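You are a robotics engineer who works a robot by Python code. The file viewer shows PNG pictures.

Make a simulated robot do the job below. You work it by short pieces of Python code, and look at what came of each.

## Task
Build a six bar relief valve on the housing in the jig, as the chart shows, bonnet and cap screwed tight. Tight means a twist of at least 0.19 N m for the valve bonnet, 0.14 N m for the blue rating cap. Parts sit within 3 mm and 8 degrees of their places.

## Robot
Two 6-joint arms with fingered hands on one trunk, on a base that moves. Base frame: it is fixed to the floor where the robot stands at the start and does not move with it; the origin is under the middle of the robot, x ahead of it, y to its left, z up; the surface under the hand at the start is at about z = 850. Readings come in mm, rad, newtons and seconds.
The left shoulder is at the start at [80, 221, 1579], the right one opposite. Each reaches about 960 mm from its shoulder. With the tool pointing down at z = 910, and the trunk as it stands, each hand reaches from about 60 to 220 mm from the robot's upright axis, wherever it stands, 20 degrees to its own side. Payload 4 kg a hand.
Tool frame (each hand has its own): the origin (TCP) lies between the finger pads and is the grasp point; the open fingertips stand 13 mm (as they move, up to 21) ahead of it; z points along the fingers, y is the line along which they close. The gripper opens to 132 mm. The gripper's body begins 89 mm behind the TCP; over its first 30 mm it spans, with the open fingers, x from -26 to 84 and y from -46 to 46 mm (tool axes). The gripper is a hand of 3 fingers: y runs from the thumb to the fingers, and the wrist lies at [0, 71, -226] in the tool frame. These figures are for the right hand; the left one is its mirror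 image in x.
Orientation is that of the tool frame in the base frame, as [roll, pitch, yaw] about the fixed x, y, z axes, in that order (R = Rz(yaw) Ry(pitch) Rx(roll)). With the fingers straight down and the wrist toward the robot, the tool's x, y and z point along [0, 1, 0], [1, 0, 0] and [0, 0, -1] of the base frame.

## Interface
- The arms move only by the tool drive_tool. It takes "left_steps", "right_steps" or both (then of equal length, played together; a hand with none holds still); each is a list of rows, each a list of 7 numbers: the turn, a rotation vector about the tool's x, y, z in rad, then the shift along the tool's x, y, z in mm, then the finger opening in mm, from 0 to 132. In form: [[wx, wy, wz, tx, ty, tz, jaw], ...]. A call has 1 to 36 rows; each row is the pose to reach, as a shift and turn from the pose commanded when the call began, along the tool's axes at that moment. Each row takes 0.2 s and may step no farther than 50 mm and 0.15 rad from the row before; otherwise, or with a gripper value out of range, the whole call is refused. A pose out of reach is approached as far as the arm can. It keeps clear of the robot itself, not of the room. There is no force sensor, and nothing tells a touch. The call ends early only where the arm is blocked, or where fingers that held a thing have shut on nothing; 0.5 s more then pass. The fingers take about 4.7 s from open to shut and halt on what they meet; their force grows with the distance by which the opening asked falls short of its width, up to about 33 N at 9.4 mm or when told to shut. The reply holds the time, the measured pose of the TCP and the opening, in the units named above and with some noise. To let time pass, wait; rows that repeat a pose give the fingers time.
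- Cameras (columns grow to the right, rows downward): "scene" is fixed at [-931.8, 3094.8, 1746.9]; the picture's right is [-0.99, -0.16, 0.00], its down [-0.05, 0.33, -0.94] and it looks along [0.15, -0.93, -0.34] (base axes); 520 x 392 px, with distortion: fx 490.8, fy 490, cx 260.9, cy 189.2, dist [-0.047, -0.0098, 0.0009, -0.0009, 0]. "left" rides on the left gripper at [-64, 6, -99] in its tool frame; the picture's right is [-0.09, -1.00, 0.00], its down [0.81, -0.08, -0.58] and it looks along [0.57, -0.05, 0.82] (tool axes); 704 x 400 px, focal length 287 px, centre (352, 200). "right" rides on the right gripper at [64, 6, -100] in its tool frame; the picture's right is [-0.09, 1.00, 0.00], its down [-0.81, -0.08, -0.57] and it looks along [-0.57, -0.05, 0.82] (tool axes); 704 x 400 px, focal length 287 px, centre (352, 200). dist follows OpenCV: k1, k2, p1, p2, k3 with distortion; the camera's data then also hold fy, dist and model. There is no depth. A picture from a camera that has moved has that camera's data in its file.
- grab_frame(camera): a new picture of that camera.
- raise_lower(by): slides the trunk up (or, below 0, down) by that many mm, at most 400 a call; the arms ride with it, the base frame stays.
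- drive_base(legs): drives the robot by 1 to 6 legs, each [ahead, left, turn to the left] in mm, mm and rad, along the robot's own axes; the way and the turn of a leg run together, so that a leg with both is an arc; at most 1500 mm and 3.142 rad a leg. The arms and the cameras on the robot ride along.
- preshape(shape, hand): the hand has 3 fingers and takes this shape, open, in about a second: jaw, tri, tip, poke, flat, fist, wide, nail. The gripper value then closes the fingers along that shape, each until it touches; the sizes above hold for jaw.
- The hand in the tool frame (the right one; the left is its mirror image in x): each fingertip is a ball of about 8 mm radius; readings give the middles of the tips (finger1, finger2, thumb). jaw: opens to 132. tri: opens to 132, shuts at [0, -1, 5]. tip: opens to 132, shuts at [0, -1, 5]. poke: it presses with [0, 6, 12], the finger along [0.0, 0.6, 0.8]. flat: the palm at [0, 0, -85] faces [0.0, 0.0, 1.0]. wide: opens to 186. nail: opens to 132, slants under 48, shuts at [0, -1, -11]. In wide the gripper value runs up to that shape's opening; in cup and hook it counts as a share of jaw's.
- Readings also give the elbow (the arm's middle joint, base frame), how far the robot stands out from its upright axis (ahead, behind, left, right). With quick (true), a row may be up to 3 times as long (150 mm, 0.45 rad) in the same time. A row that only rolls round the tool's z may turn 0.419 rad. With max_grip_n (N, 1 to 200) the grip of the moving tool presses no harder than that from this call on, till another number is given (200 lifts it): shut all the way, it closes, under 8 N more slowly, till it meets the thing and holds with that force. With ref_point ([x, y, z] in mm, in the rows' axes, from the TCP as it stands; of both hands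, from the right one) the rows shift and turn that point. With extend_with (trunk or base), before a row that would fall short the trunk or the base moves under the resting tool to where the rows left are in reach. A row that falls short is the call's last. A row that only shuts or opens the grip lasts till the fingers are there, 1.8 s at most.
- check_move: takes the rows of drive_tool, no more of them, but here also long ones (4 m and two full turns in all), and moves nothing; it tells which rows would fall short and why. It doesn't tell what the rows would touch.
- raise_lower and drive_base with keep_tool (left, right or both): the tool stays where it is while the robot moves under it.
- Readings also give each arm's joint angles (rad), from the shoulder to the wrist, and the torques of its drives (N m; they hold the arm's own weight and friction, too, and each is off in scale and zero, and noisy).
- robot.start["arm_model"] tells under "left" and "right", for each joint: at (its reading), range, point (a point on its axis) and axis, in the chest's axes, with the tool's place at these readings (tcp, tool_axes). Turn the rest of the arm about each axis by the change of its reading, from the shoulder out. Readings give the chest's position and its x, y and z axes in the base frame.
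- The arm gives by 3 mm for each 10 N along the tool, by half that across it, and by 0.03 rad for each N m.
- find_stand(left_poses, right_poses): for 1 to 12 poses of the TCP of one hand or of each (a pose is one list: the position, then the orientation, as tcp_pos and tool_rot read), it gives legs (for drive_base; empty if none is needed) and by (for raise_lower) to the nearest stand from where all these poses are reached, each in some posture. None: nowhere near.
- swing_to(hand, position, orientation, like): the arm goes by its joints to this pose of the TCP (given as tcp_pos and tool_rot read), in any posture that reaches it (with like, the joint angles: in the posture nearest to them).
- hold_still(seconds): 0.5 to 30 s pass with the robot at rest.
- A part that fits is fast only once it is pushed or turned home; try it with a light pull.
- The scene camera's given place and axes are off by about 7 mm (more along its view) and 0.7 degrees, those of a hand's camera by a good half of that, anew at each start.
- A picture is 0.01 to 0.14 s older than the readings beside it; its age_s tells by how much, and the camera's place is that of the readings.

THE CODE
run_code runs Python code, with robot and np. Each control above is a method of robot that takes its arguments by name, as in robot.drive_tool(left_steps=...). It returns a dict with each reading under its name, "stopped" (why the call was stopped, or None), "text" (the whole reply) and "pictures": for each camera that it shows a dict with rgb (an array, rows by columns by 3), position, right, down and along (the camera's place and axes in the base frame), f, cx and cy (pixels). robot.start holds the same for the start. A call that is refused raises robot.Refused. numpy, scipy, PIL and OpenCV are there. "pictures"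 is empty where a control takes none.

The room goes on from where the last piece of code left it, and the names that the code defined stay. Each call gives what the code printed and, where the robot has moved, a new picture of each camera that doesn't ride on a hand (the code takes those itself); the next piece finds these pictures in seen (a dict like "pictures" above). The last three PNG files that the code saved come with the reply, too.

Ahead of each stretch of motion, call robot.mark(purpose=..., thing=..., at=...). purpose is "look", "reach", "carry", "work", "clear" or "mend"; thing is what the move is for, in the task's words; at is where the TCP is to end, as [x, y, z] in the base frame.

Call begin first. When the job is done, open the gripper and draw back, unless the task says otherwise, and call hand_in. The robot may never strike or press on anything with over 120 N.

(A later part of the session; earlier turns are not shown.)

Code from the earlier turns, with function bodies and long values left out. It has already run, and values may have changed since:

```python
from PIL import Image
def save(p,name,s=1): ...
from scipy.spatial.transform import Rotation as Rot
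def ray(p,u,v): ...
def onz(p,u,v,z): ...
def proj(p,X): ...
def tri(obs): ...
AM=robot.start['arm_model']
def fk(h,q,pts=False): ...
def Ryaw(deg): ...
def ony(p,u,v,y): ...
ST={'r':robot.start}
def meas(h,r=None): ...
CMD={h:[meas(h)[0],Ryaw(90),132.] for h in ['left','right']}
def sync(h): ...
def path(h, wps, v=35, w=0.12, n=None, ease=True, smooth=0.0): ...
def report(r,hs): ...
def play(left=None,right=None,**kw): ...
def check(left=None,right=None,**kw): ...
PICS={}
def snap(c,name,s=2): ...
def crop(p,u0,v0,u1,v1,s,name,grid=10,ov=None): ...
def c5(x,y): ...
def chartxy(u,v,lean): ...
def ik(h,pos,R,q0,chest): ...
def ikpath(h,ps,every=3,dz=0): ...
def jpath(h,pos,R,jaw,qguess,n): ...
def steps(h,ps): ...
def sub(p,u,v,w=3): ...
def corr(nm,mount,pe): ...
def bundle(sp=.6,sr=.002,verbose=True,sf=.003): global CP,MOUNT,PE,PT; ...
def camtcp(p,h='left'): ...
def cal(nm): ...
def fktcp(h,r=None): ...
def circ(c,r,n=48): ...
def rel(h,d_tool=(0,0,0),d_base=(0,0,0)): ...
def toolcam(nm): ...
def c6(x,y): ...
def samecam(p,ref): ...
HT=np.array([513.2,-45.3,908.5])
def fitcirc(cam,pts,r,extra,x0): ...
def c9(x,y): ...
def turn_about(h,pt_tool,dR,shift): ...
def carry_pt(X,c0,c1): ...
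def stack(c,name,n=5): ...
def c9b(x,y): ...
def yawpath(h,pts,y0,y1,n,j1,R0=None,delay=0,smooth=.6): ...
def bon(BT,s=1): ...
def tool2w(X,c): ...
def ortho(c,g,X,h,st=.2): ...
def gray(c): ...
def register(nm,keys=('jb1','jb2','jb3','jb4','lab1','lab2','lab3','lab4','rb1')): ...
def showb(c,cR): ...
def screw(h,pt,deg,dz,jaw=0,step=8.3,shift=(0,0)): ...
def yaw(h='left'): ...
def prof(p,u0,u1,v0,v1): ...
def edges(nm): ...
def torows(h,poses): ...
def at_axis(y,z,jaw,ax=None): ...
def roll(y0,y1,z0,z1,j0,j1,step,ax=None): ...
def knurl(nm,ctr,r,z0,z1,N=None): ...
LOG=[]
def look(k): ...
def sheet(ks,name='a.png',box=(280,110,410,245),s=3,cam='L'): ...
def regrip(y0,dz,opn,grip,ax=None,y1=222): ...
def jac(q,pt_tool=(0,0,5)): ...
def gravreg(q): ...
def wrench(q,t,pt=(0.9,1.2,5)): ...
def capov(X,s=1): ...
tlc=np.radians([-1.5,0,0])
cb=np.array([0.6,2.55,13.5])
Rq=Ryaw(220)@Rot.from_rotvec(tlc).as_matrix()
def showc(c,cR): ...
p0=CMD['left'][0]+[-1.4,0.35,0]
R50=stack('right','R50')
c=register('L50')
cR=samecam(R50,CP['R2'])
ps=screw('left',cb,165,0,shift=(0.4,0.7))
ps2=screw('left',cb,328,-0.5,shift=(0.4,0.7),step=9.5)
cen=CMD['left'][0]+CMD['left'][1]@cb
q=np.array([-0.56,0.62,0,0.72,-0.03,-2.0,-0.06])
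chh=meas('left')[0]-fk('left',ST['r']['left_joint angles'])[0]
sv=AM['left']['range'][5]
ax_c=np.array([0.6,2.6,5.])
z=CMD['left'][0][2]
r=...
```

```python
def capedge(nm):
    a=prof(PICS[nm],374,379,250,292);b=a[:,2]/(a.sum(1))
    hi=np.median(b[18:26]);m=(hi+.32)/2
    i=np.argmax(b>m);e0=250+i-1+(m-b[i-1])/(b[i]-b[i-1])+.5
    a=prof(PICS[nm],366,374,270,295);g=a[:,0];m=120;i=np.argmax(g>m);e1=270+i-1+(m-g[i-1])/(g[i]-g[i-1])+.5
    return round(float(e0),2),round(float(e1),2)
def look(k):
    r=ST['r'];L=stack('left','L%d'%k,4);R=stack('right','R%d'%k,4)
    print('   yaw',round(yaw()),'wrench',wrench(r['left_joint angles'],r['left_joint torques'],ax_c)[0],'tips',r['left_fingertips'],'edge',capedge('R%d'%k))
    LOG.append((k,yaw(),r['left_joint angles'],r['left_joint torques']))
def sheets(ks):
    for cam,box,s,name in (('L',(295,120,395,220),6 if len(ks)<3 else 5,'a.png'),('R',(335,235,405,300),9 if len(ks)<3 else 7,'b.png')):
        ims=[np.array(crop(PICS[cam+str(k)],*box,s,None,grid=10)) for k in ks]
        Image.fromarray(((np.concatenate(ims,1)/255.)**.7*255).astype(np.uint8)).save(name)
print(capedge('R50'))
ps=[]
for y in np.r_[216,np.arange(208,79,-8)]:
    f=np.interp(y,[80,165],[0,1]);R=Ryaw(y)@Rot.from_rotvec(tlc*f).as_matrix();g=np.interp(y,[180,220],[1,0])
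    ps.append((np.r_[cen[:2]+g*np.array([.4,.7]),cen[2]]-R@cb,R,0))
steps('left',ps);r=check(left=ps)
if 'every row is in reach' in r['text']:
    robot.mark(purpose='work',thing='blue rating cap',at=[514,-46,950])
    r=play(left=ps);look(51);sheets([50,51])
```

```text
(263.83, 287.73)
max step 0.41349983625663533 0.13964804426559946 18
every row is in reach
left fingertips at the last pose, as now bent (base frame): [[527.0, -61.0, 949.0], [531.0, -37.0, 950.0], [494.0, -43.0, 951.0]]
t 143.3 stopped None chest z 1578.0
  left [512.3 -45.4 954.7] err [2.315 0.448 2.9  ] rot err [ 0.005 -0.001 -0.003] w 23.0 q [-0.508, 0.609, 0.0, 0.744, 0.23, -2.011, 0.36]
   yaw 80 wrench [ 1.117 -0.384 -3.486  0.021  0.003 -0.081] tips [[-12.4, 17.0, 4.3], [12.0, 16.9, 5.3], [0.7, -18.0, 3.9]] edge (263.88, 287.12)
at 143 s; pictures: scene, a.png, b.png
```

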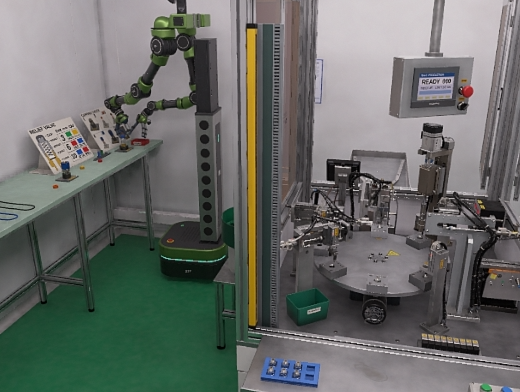

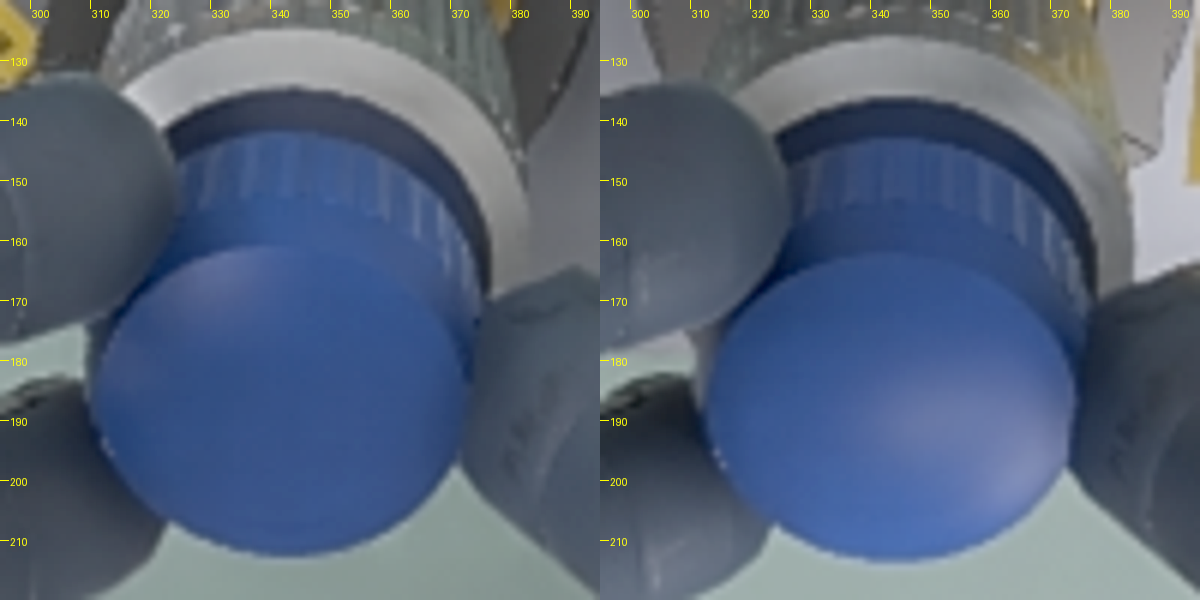

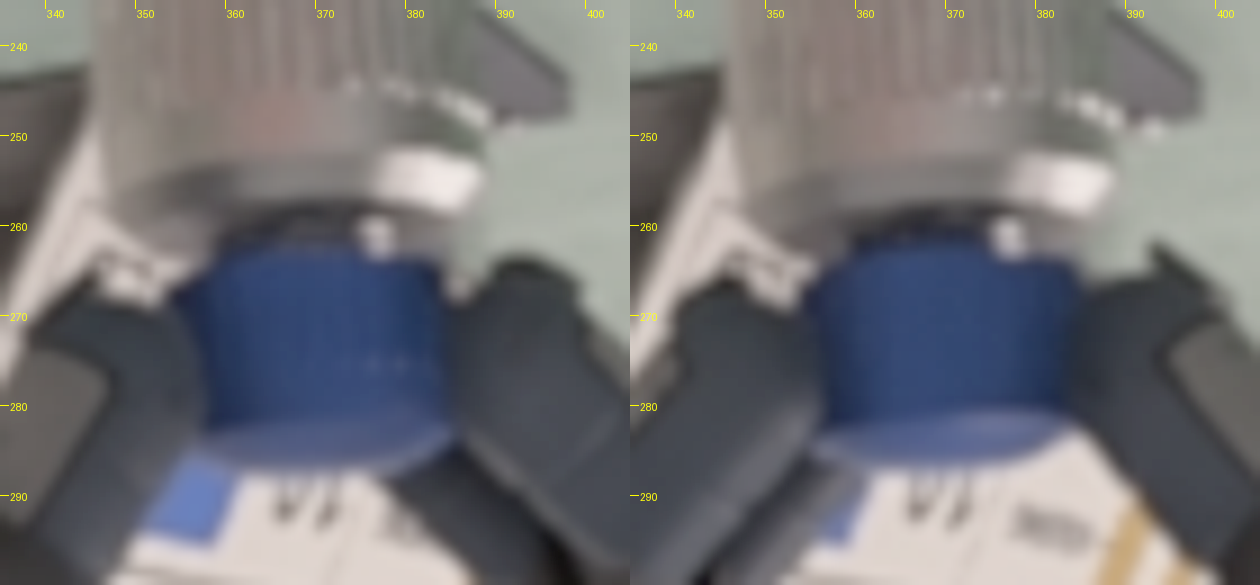

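```python
z=CMD['left'][0][2]
ps=roll(80,-108,z-.5,z-1,0,0,10,ax_c);r=check(left=ps)
if 'every row is in reach' in r['text']:
    r=play(left=ps);look(52);sheets([51,52])
```

```text
every row is in reach
left fingertips at the last pose, as now bent (base frame): [[503.0, -29.0, 949.0], [496.0, -52.0, 948.0], [533.0, -52.0, 950.0]]
t 147.8 stopped None chest z 1578.1
  left [515.9 -45.2 953.8] err [0.642 0.733 3.   ] rot err [ 0.003 -0.001  0.001] w 23.2 q [-0.588, 0.166, 0.0, 1.414, -0.225, -0.909, -2.793]
   yaw -108 wrench [ 1.618 -0.991 -2.493 -0.065 -0.001 -0.162] tips [[-12.4, 17.0, 4.3], [11.5, 18.6, 3.9], [-0.3, -16.9, 2.9]] edge (259.64, 286.15)
at 148 s; pictures: scene, a.png, b.png
```

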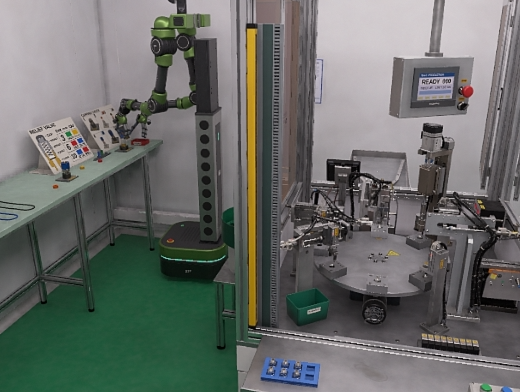

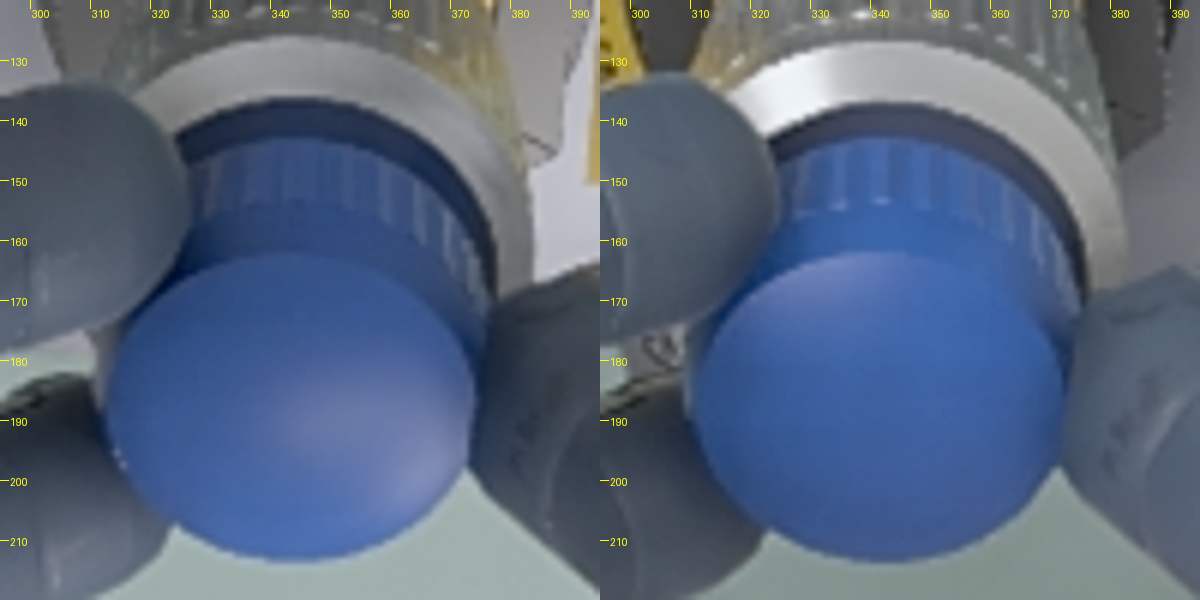

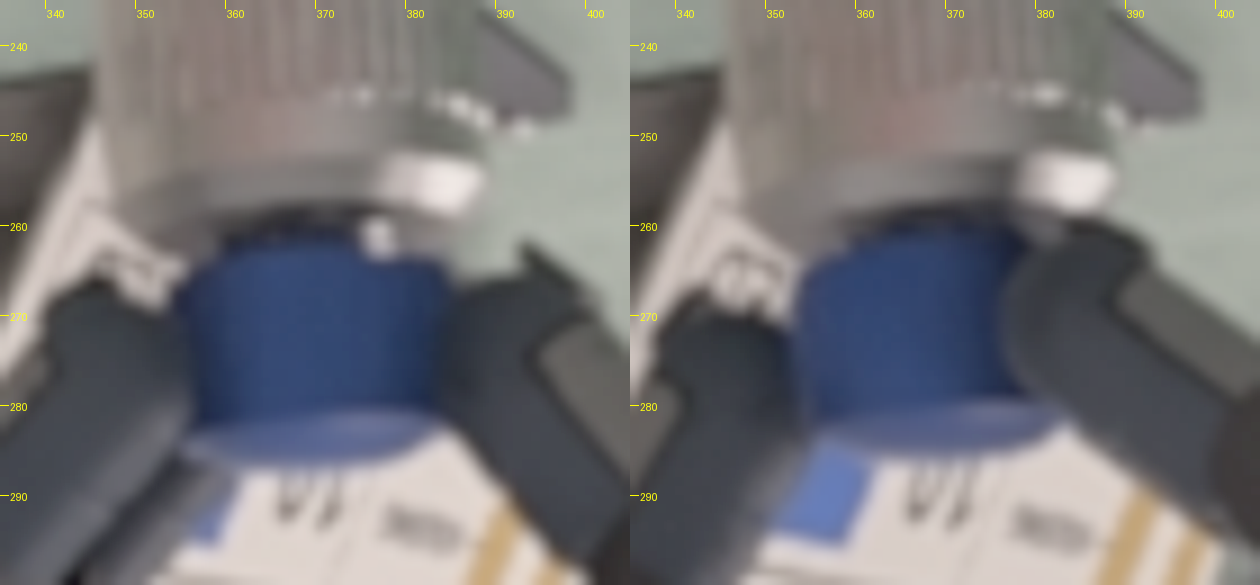

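```python
ax_c=np.array([0.8,2.3,5.])
z=CMD['left'][0][2]
r=check(left=roll(-108,222,z,z-.5,39,39,17,ax_c))
if 'every row is in reach' in r['text']:
    r=regrip(-108,-.5,39,10,ax_c);look(53)
    if r['stopped'] is None and 17<r['left_gripper_width']<28:
        z=CMD['left'][0][2]
        r=play(left=roll(222,-108,z-.5,z-2.2,0,0,13,ax_c));look(54);sheets([53,54])
```

```text
every row is in reach
left fingertips at the last pose, as now bent (base frame): [[513.0, -26.0, 948.0], [495.0, -42.0, 948.0], [527.0, -60.0, 949.0]]
t 149.1 stopped None chest z 1578.1
  left [516.2 -45.7 952.7] err [0.942 0.233 1.9  ] rot err [-0.001 -0.002  0.001] w 38.9 q [-0.586, 0.164, 0.0, 1.412, -0.223, -0.904, -2.791]
t 154.0 stopped None chest z 1579.1
  left [516.  -47.8 953.8] err [ 1.266 -0.926  3.5  ] rot err [-0.004 -0.002 -0.003] w 39.5 q [-0.506, 0.166, 0.0, 1.41, 0.271, -0.916, 2.714]
t 155.9 stopped None chest z 1579.1
  left [515.8 -47.7 953.4] err [ 1.066 -0.826  3.1  ] rot err [-0.003 -0.001 -0.003] w 20.3 q [-0.506, 0.166, 0.0, 1.408, 0.271, -0.916, 2.714]
   yaw -138 wrench [ 0.121 -0.374 -0.389 -0.025 -0.013 -0.055] tips [[-12.7, 18.8, 5.4], [11.6, 19.2, 5.3], [0.4, -15.7, 3.8]] edge (261.68, 286.2)
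t 161.9 stopped None chest z 1579.8
  left [515.4 -45.7 951.1] err [ 0.365 -0.05   3.   ] rot err [ 0.003 -0.007 -0.001] w 18.1 q [-0.588, 0.162, 0.0, 1.408, -0.229, -0.899, -2.787]
   yaw -108 wrench [ 0.756 -0.309 -4.434 -0.061 -0.013 -0.136] tips [[-11.3, 18.3, 5.6], [12.0, 18.0, 4.6], [-0.1, -16.9, 4.5]] edge (258.27, 284.41)
at 162 s; pictures: scene, a.png, b.png
```

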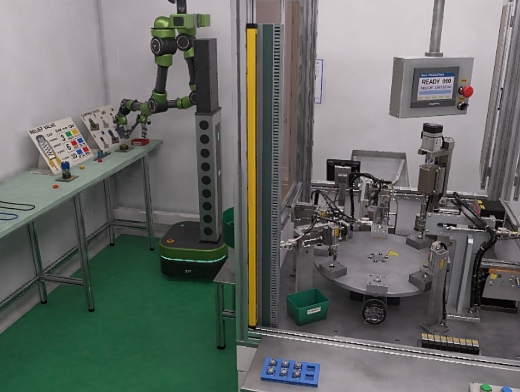

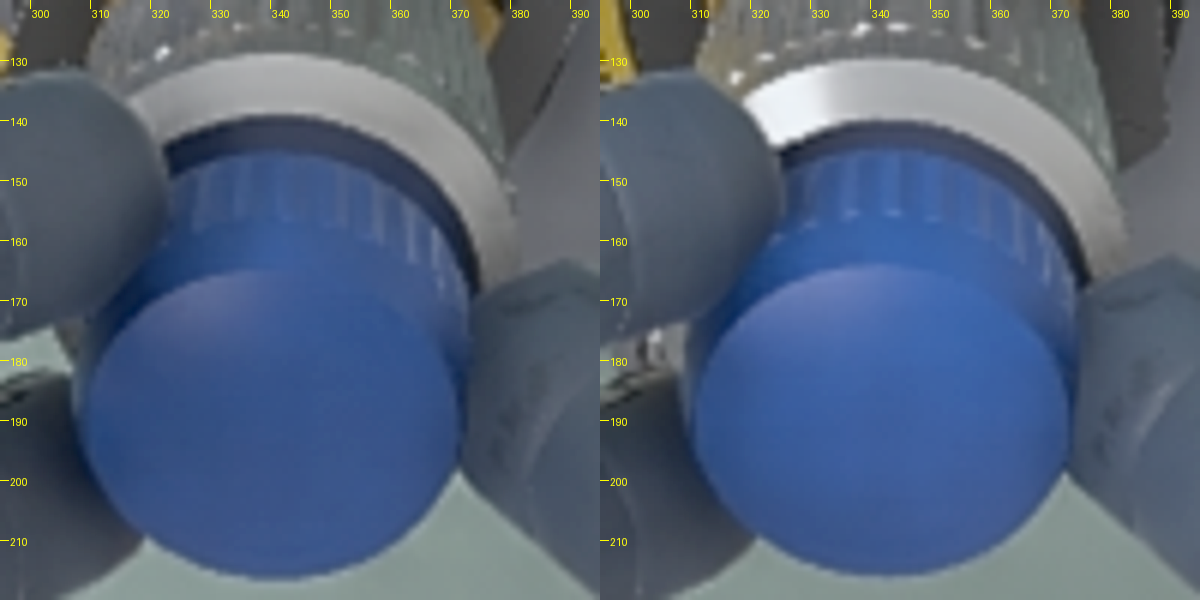

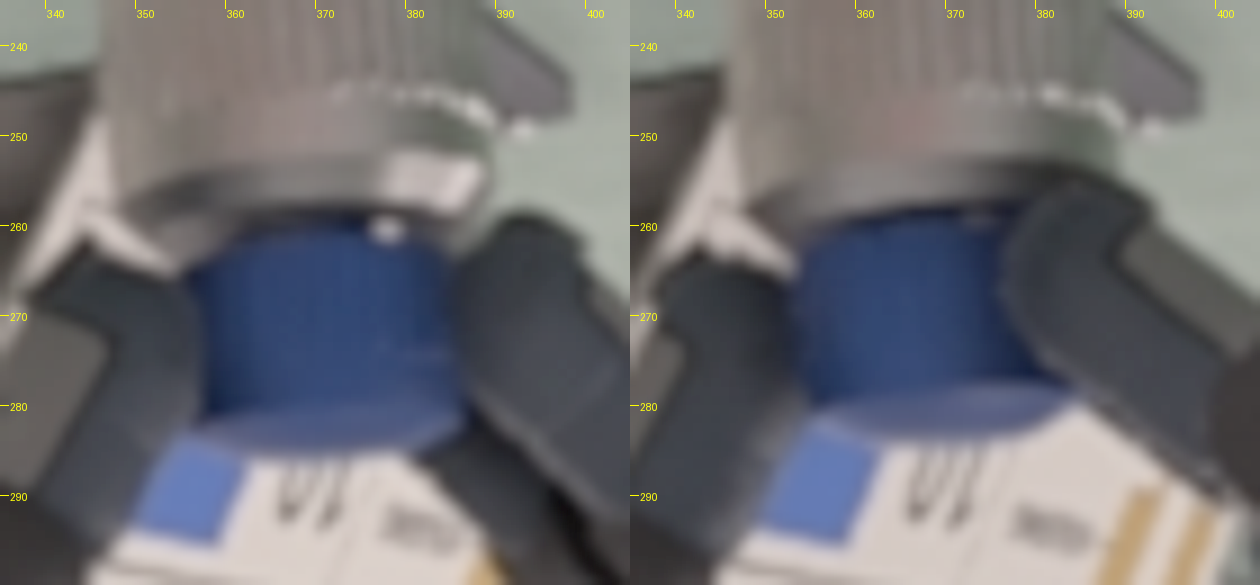

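```python
r=regrip(-108,1.0,39,10,ax_c);look(55)
if r['stopped'] is None and 16<r['left_gripper_width']<28:
    z=CMD['left'][0][2]
    r=play(left=roll(222,55,z-.5,z-1.5,0,0,13,ax_c));look(56);sheets([55,56])
```

```text
t 163.0 stopped None chest z 1579.0
  left [516.4 -44.9 949.5] err [1.365 0.75  1.4  ] rot err [ 0.004 -0.005 -0.001] w 38.5 q [-0.59, 0.162, 0.0, 1.405, -0.23, -0.895, -2.787]
t 167.8 stopped None chest z 1579.0
  left [515.9 -47.2 950.1] err [ 1.166 -0.326  1.   ] rot err [ 0.    -0.001 -0.002] w 38.5 q [-0.508, 0.169, 0.0, 1.398, 0.267, -0.913, 2.717]
t 169.2 stopped None chest z 1579.0
  left [515.9 -47.2 950.1] err [ 1.166 -0.326  1.   ] rot err [ 0.002  0.    -0.004] w 19.8 q [-0.508, 0.169, 0.0, 1.398, 0.267, -0.915, 2.717]
   yaw -138 wrench [-0.02   0.039  0.71   0.017 -0.008  0.056] tips [[-11.7, 19.6, 5.2], [11.7, 18.9, 4.5], [0.6, -15.4, 4.7]] edge (258.83, 284.39)
t 172.6 stopped None chest z 1578.0
  left [512.3 -43.8 950.3] err [2.043 1.236 2.7  ] rot err [ 0.001 -0.002  0.001] w 18.7 q [-0.56, 0.634, 0.0, 0.686, -0.037, -2.014, -0.052]
   yaw 55 wrench [-2.414 -2.384 -2.583  0.023 -0.001 -0.198] tips [[-12.3, 19.1, 5.1], [11.8, 18.1, 5.6], [0.6, -15.4, 4.7]] edge (258.84, 283.97)
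at 173 s; pictures: scene, a.png, b.png
```

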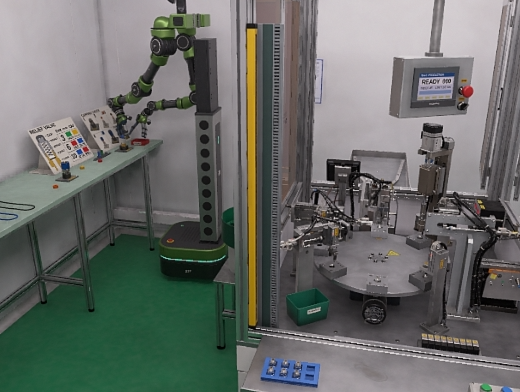

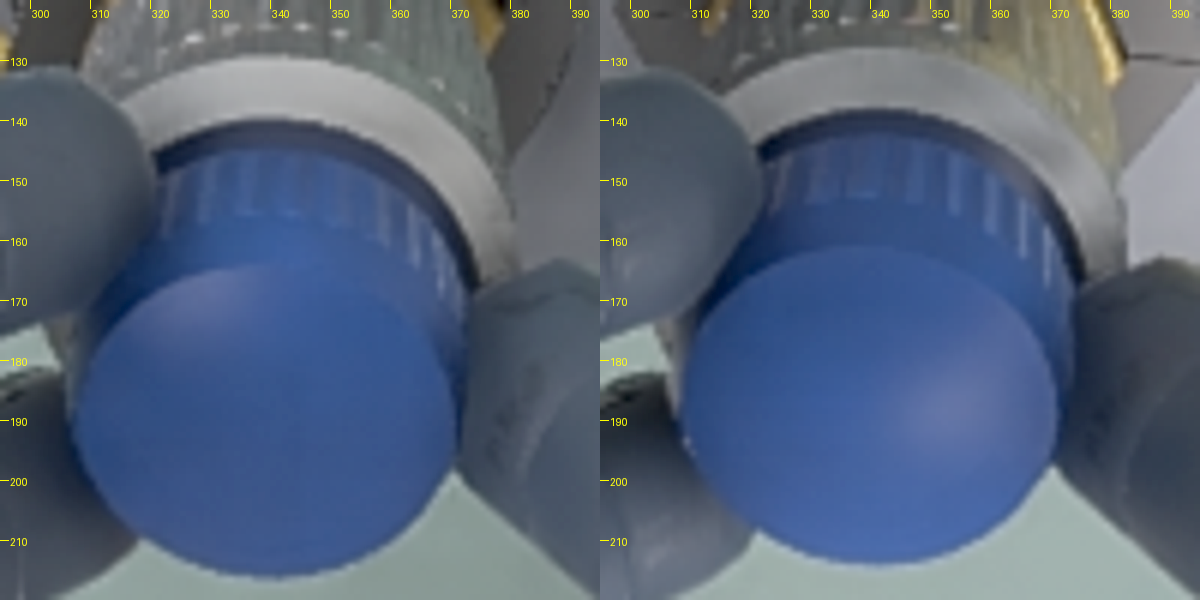

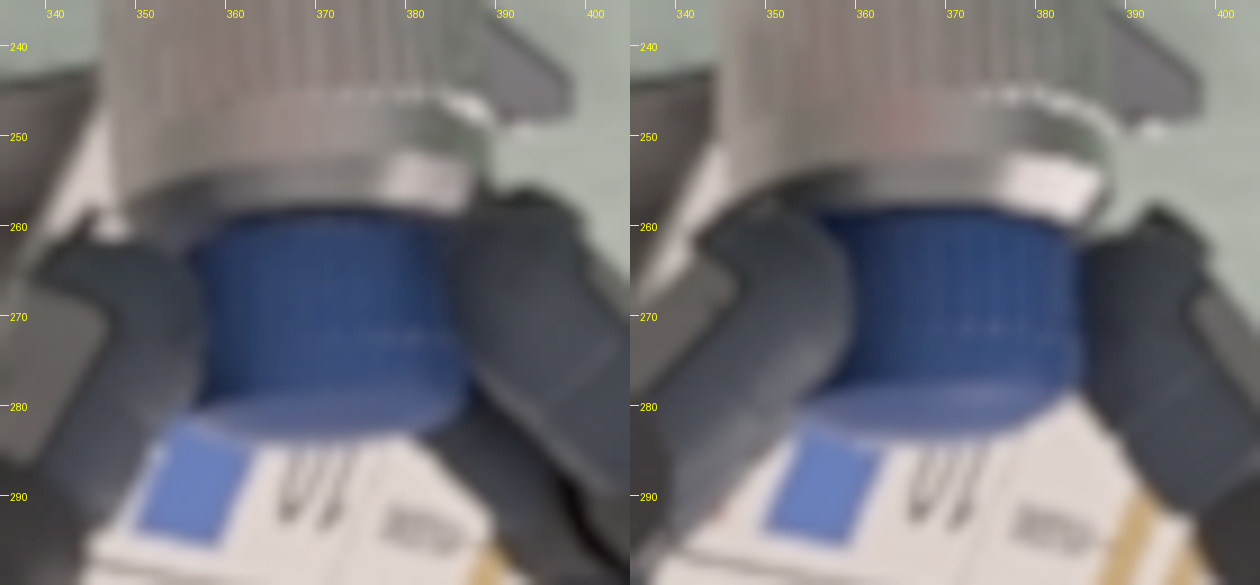

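```python
z=CMD['left'][0][2]
r=play(left=roll(55,1,z,z-.2,0,0,11,ax_c));look(57);sheets([56,57])
```

```text
t 174.3 stopped None chest z 1578.7
  left [513.  -45.3 950.2] err [ 1.24  -1.886  2.8  ] rot err [-0.001 -0.004 -0.002] w 18.7 q [-0.66, 0.506, 0.0, 0.904, -0.55, -1.847, -0.925]
   yaw 1 wrench [-1.721 -1.516 -3.809 -0.034  0.02  -0.115] tips [[-12.3, 19.1, 5.1], [11.8, 18.1, 5.6], [0.6, -15.4, 4.7]] edge (257.28, 266.91)
at 174 s; pictures: scene, a.png, b.png
```

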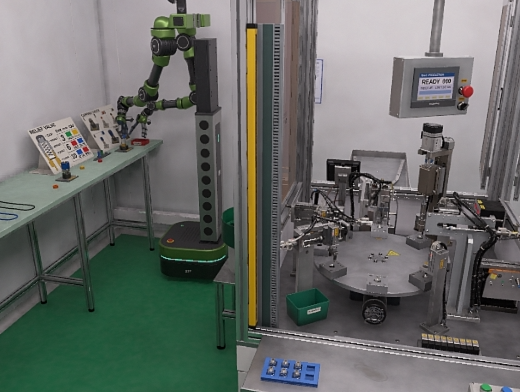

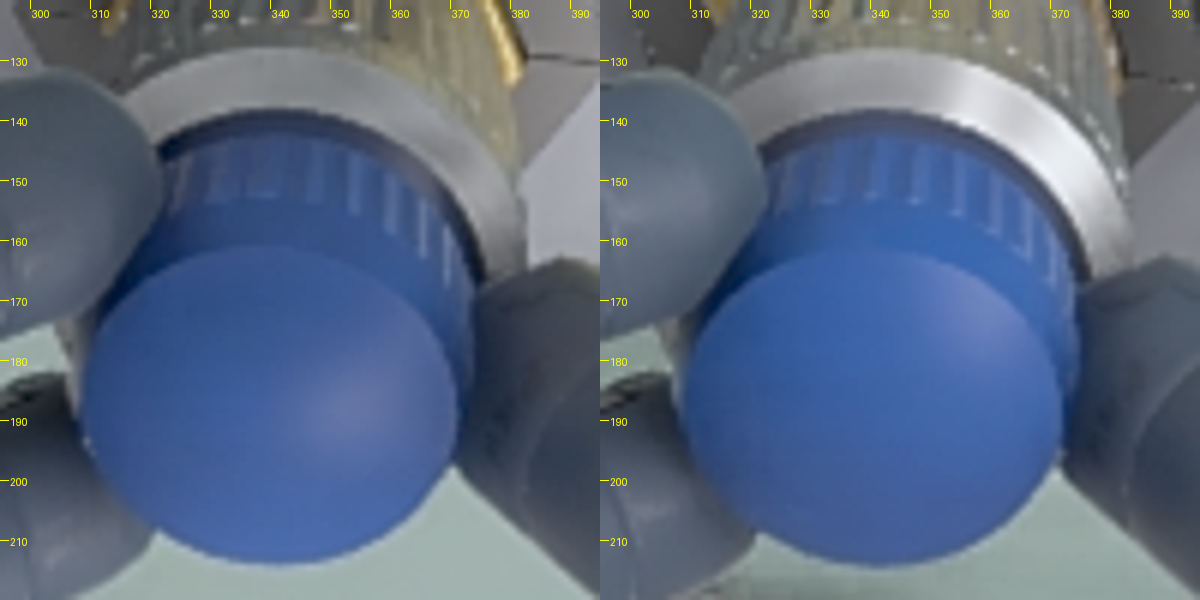

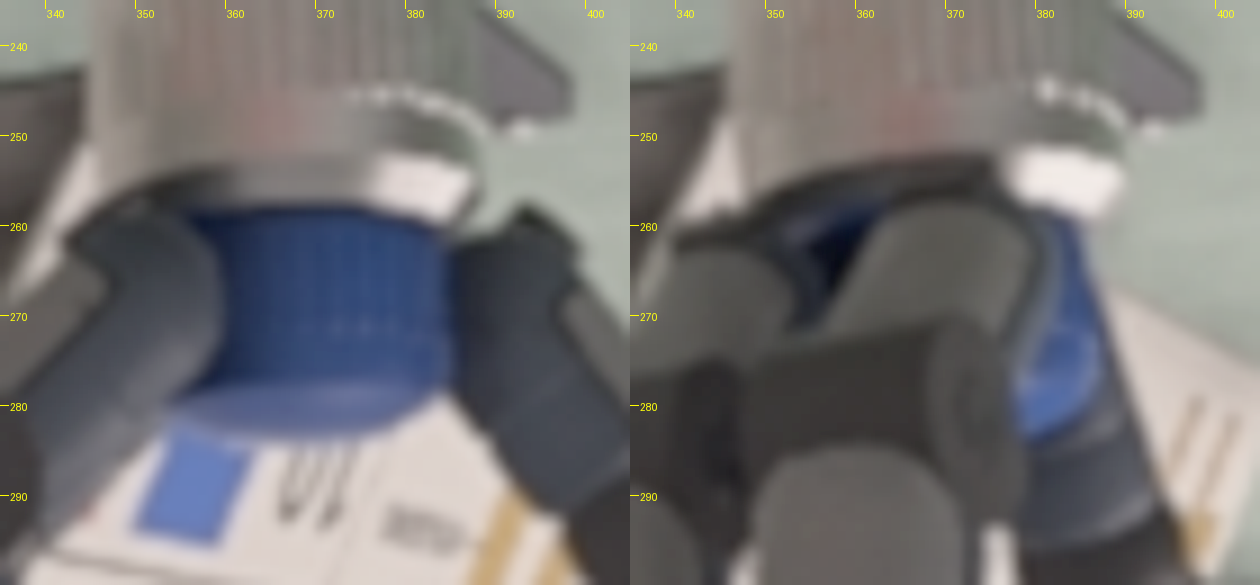

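```python
z=CMD['left'][0][2]
r=play(left=roll(1,-110,z,z-.4,0,0,12,ax_c));look(58);sheets([57,58])
```

```text
t 177.2 stopped None chest z 1577.7
  left [516.4 -48.4 950. ] err [ 1.365 -2.665  3.   ] rot err [-0.003  0.    -0.002] w 19.0 q [-0.583, 0.168, 0.0, 1.4, -0.19, -0.89, -2.84]
   yaw -110 wrench [ 3.679  3.171 -5.889 -0.021  0.017 -0.211] tips [[-12.1, 19.9, 4.9], [11.8, 18.1, 5.6], [0.6, -15.4, 4.7]] edge (256.9, 282.44)
at 177 s; pictures: scene, a.png, b.png
```

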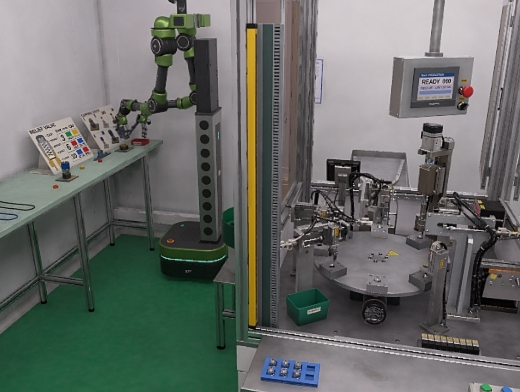

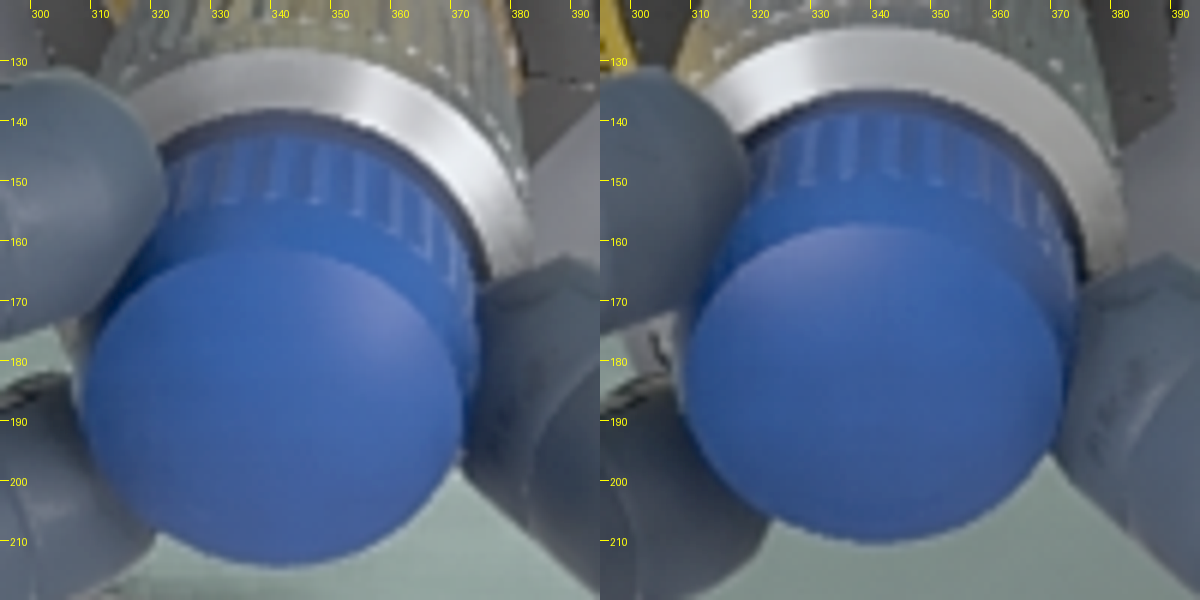

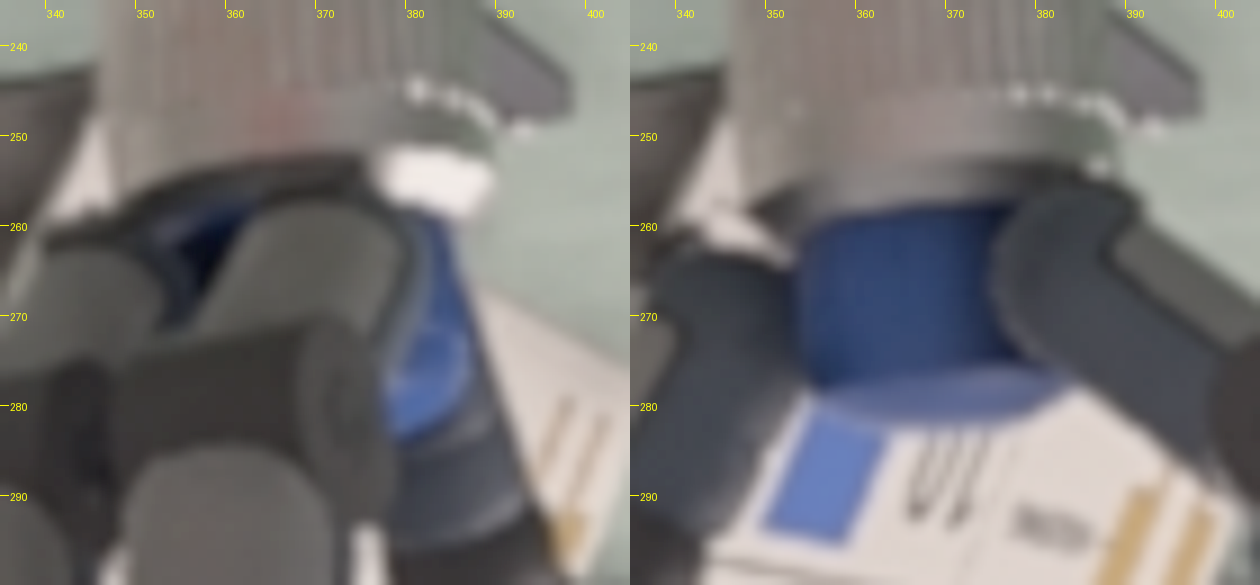

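```python
r=regrip(-110,1.5,37,16,ax_c,y1=-5);look(59)
if r['stopped'] is None and 15<r['left_gripper_width']<28:
    z=CMD['left'][0][2]
    r=play(left=roll(-5,-47,z-.3,z-.6,0,0,8,ax_c));look(60);sheets([59,60])
```

```text
t 178.5 stopped None chest z 1578.3
  left [515.2 -46.1 946.9] err [ 0.165 -0.365 -0.1  ] rot err [ 0.002 -0.001 -0.002] w 36.7 q [-0.583, 0.164, 0.0, 1.396, -0.195, -0.883, -2.84]
t 180.6 stopped None chest z 1579.3
  left [513.7 -43.3 949.8] err [1.696 0.039 1.3  ] rot err [ 0.001 -0.007 -0.006] w 36.7 q [-0.668, 0.475, 0.0, 0.953, -0.592, -1.805, -1.019]
t 182.5 stopped None chest z 1579.3
  left [512.4 -44.  949.3] err [ 0.396 -0.661  0.8  ] rot err [-0.004 -0.006 -0.007] w 18.3 q [-0.667, 0.475, 0.0, 0.956, -0.588, -1.803, -1.023]
   yaw -5 wrench [-0.175  0.905 -2.296 -0.008 -0.018 -0.034] tips [[-11.8, 17.5, 5.2], [11.6, 19.4, 6.0], [0.1, -16.1, 3.9]] edge (251.31, 267.05)
t 184.4 stopped None chest z 1578.2
  left [514.6 -45.3 950. ] err [ 0.863 -1.754  2.1  ] rot err [ 0.    -0.     0.005] w 19.0 q [-0.688, 0.319, 0.0, 1.192, -0.698, -1.443, -1.63]
   yaw -47 wrench [ 1.969  1.807 -0.215 -0.017 -0.021 -0.225] tips [[-11.8, 17.5, 5.2], [11.6, 17.9, 4.5], [0.1, -16.1, 3.9]] edge (248.86, 267.27)
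at 184 s; pictures: scene, a.png, b.png
```

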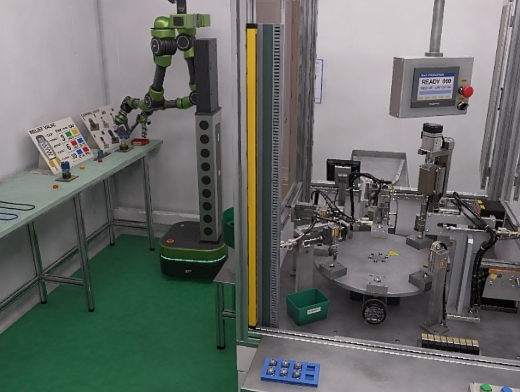

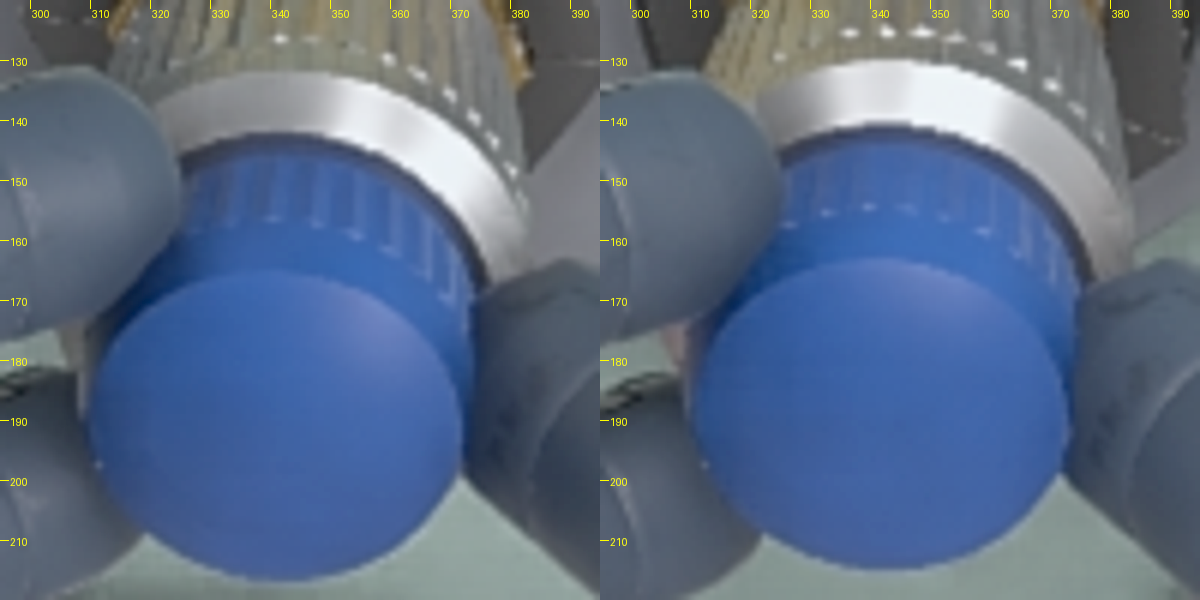

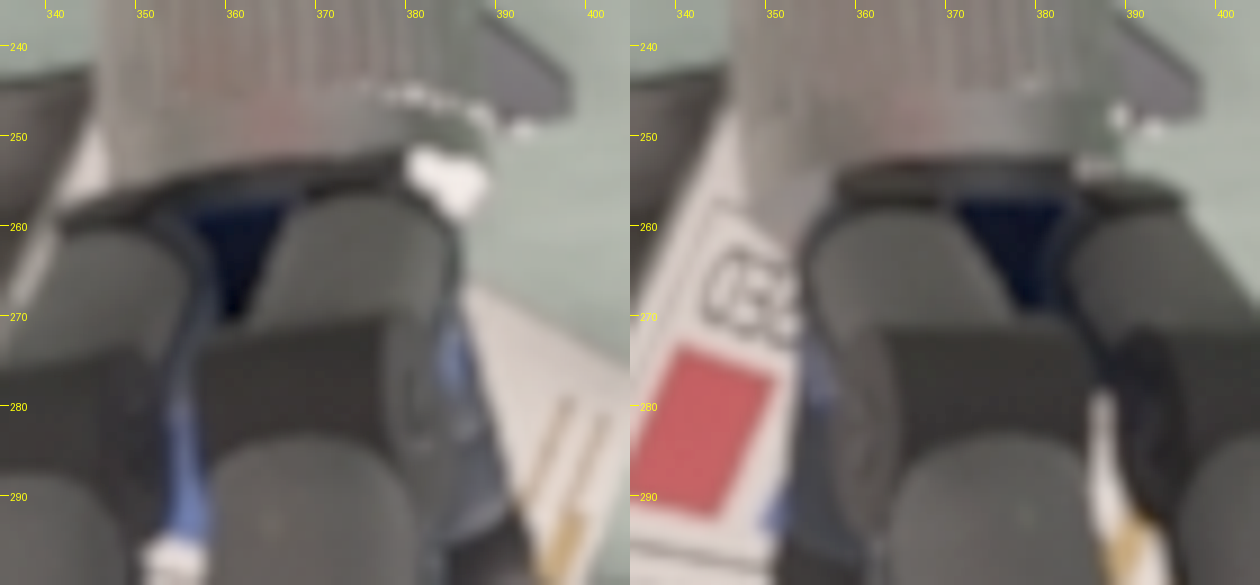

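```python
z=CMD['left'][0][2]
r=play(left=roll(-47,-89,z,z-.2,0,0,8,ax_c));look(61);sheets([60,61])
```

```text
t 186.2 stopped None chest z 1578.2
  left [515.  -46.5 950.1] err [ 0.114 -1.64   2.4  ] rot err [-0.001  0.001  0.006] w 19.6 q [-0.635, 0.194, 0.0, 1.367, -0.476, -1.026, -2.344]
   yaw -89 wrench [ 1.079  1.388 -1.878 -0.043 -0.012 -0.399] tips [[-11.8, 17.5, 5.2], [12.5, 17.1, 4.6], [0.1, -16.1, 3.9]] edge (256.16, 282.43)
at 186 s; pictures: scene, a.png, b.png
```

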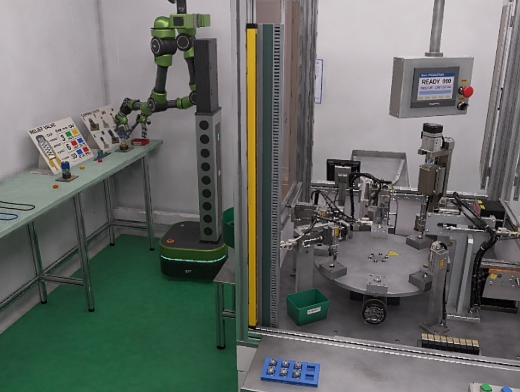

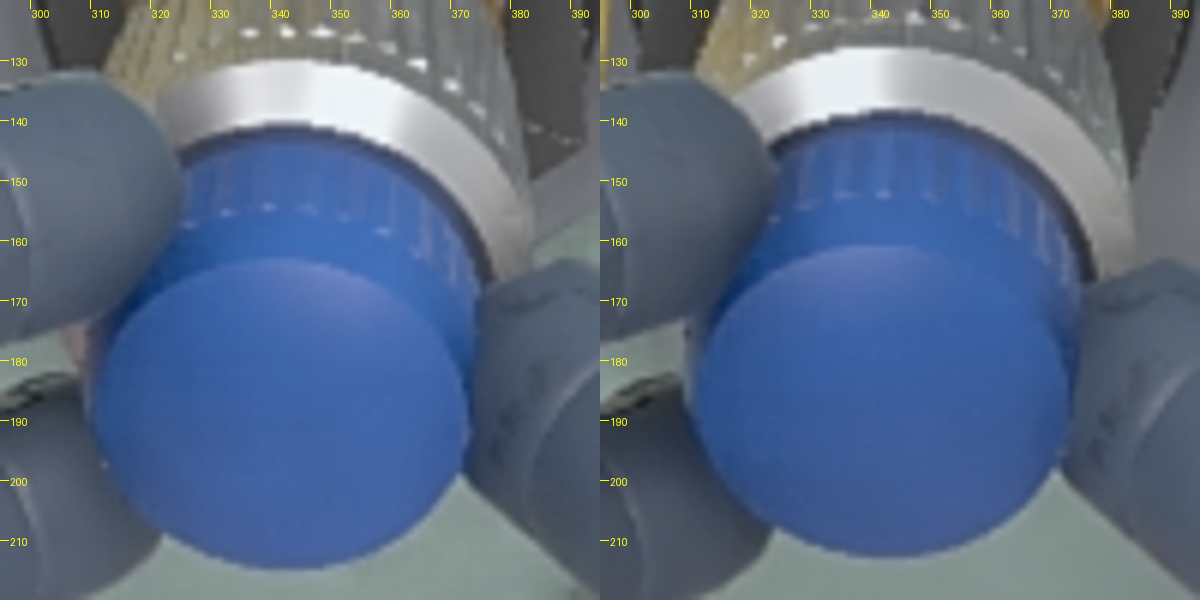

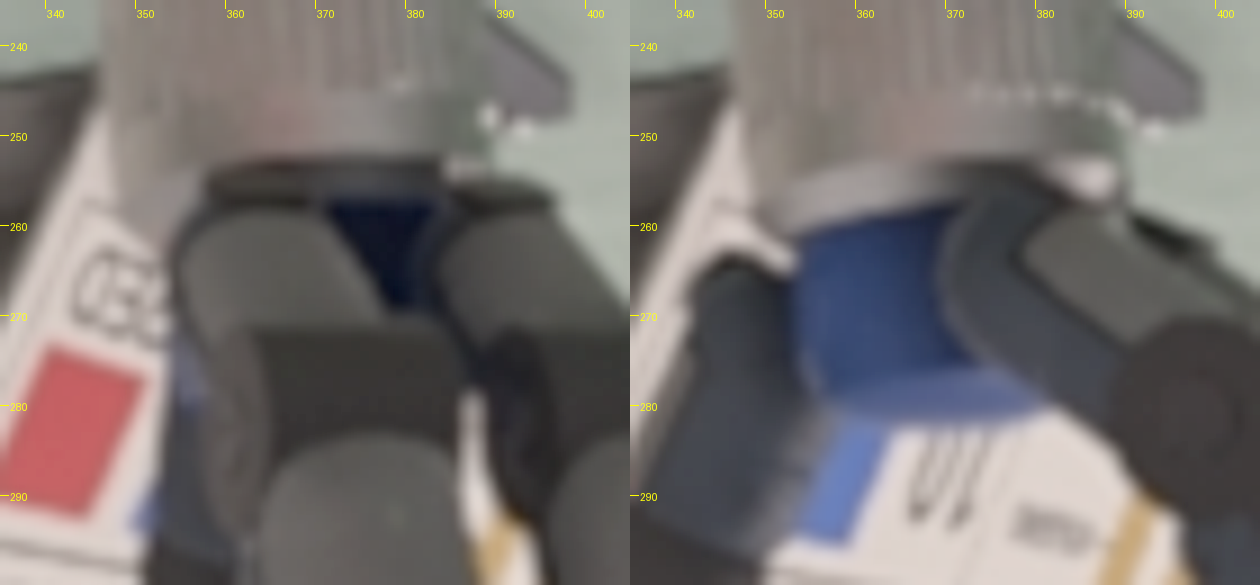

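```python
p0=CMD['left'][0];R0=CMD['left'][1]
end=np.array([490,70,1010.])
robot.mark(purpose='clear',thing='blue rating cap',at=end.tolist())
play(left=[(p0,R0,44)])
ps=path('left',[(p0+[0,0,30],R0,52),(end,R0,75)],v=26,smooth=.6)
r=check(left=ps)
if 'every row is in reach' in r['text']:
    r=play(left=ps)
    L62=stack('left','L62');R62=stack('right','R62');save(L62,'l.png',2)
    cR=samecam(R62,CP['R2'])
    im=crop(cR,290,140,470,310,6,None,grid=0,ov=[(circ(HT-[0,0,10.5],18),'cyan'),(circ(HT+[0,0,27.8],13.5),'lime'),(circ(HT+[0,0,42],12.2),'red')]);im.rotate(180).save('b.png')
    S3=stack('scene','S3',8);crop(S3,20,100,150,200,10,'c.png')
```

```text
t 187.3 stopped None chest z 1578.2
  left [515.9 -45.  949.9] err [ 1.014 -0.14   2.2  ] rot err [ 0.    -0.003  0.002] w 44.1 q [-0.635, 0.19, 0.0, 1.368, -0.48, -1.021, -2.346]
every row is in reach
left fingertips at the last pose, as now bent (base frame): [[462.0, 81.0, 1007.0], [462.0, 57.0, 1007.0], [522.0, 70.0, 1008.0]]
t 189.2 stopped None chest z 1578.4
  left [ 491.9   69.  1014. ] err [ 1.9 -1.   4. ] rot err [-0.002 -0.005  0.002] w 74.1 q [-0.424, -0.024, 0.0, 1.81, -0.307, -1.148, -2.663]
at 189 s; pictures: scene, l.png, b.png, c.png
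```

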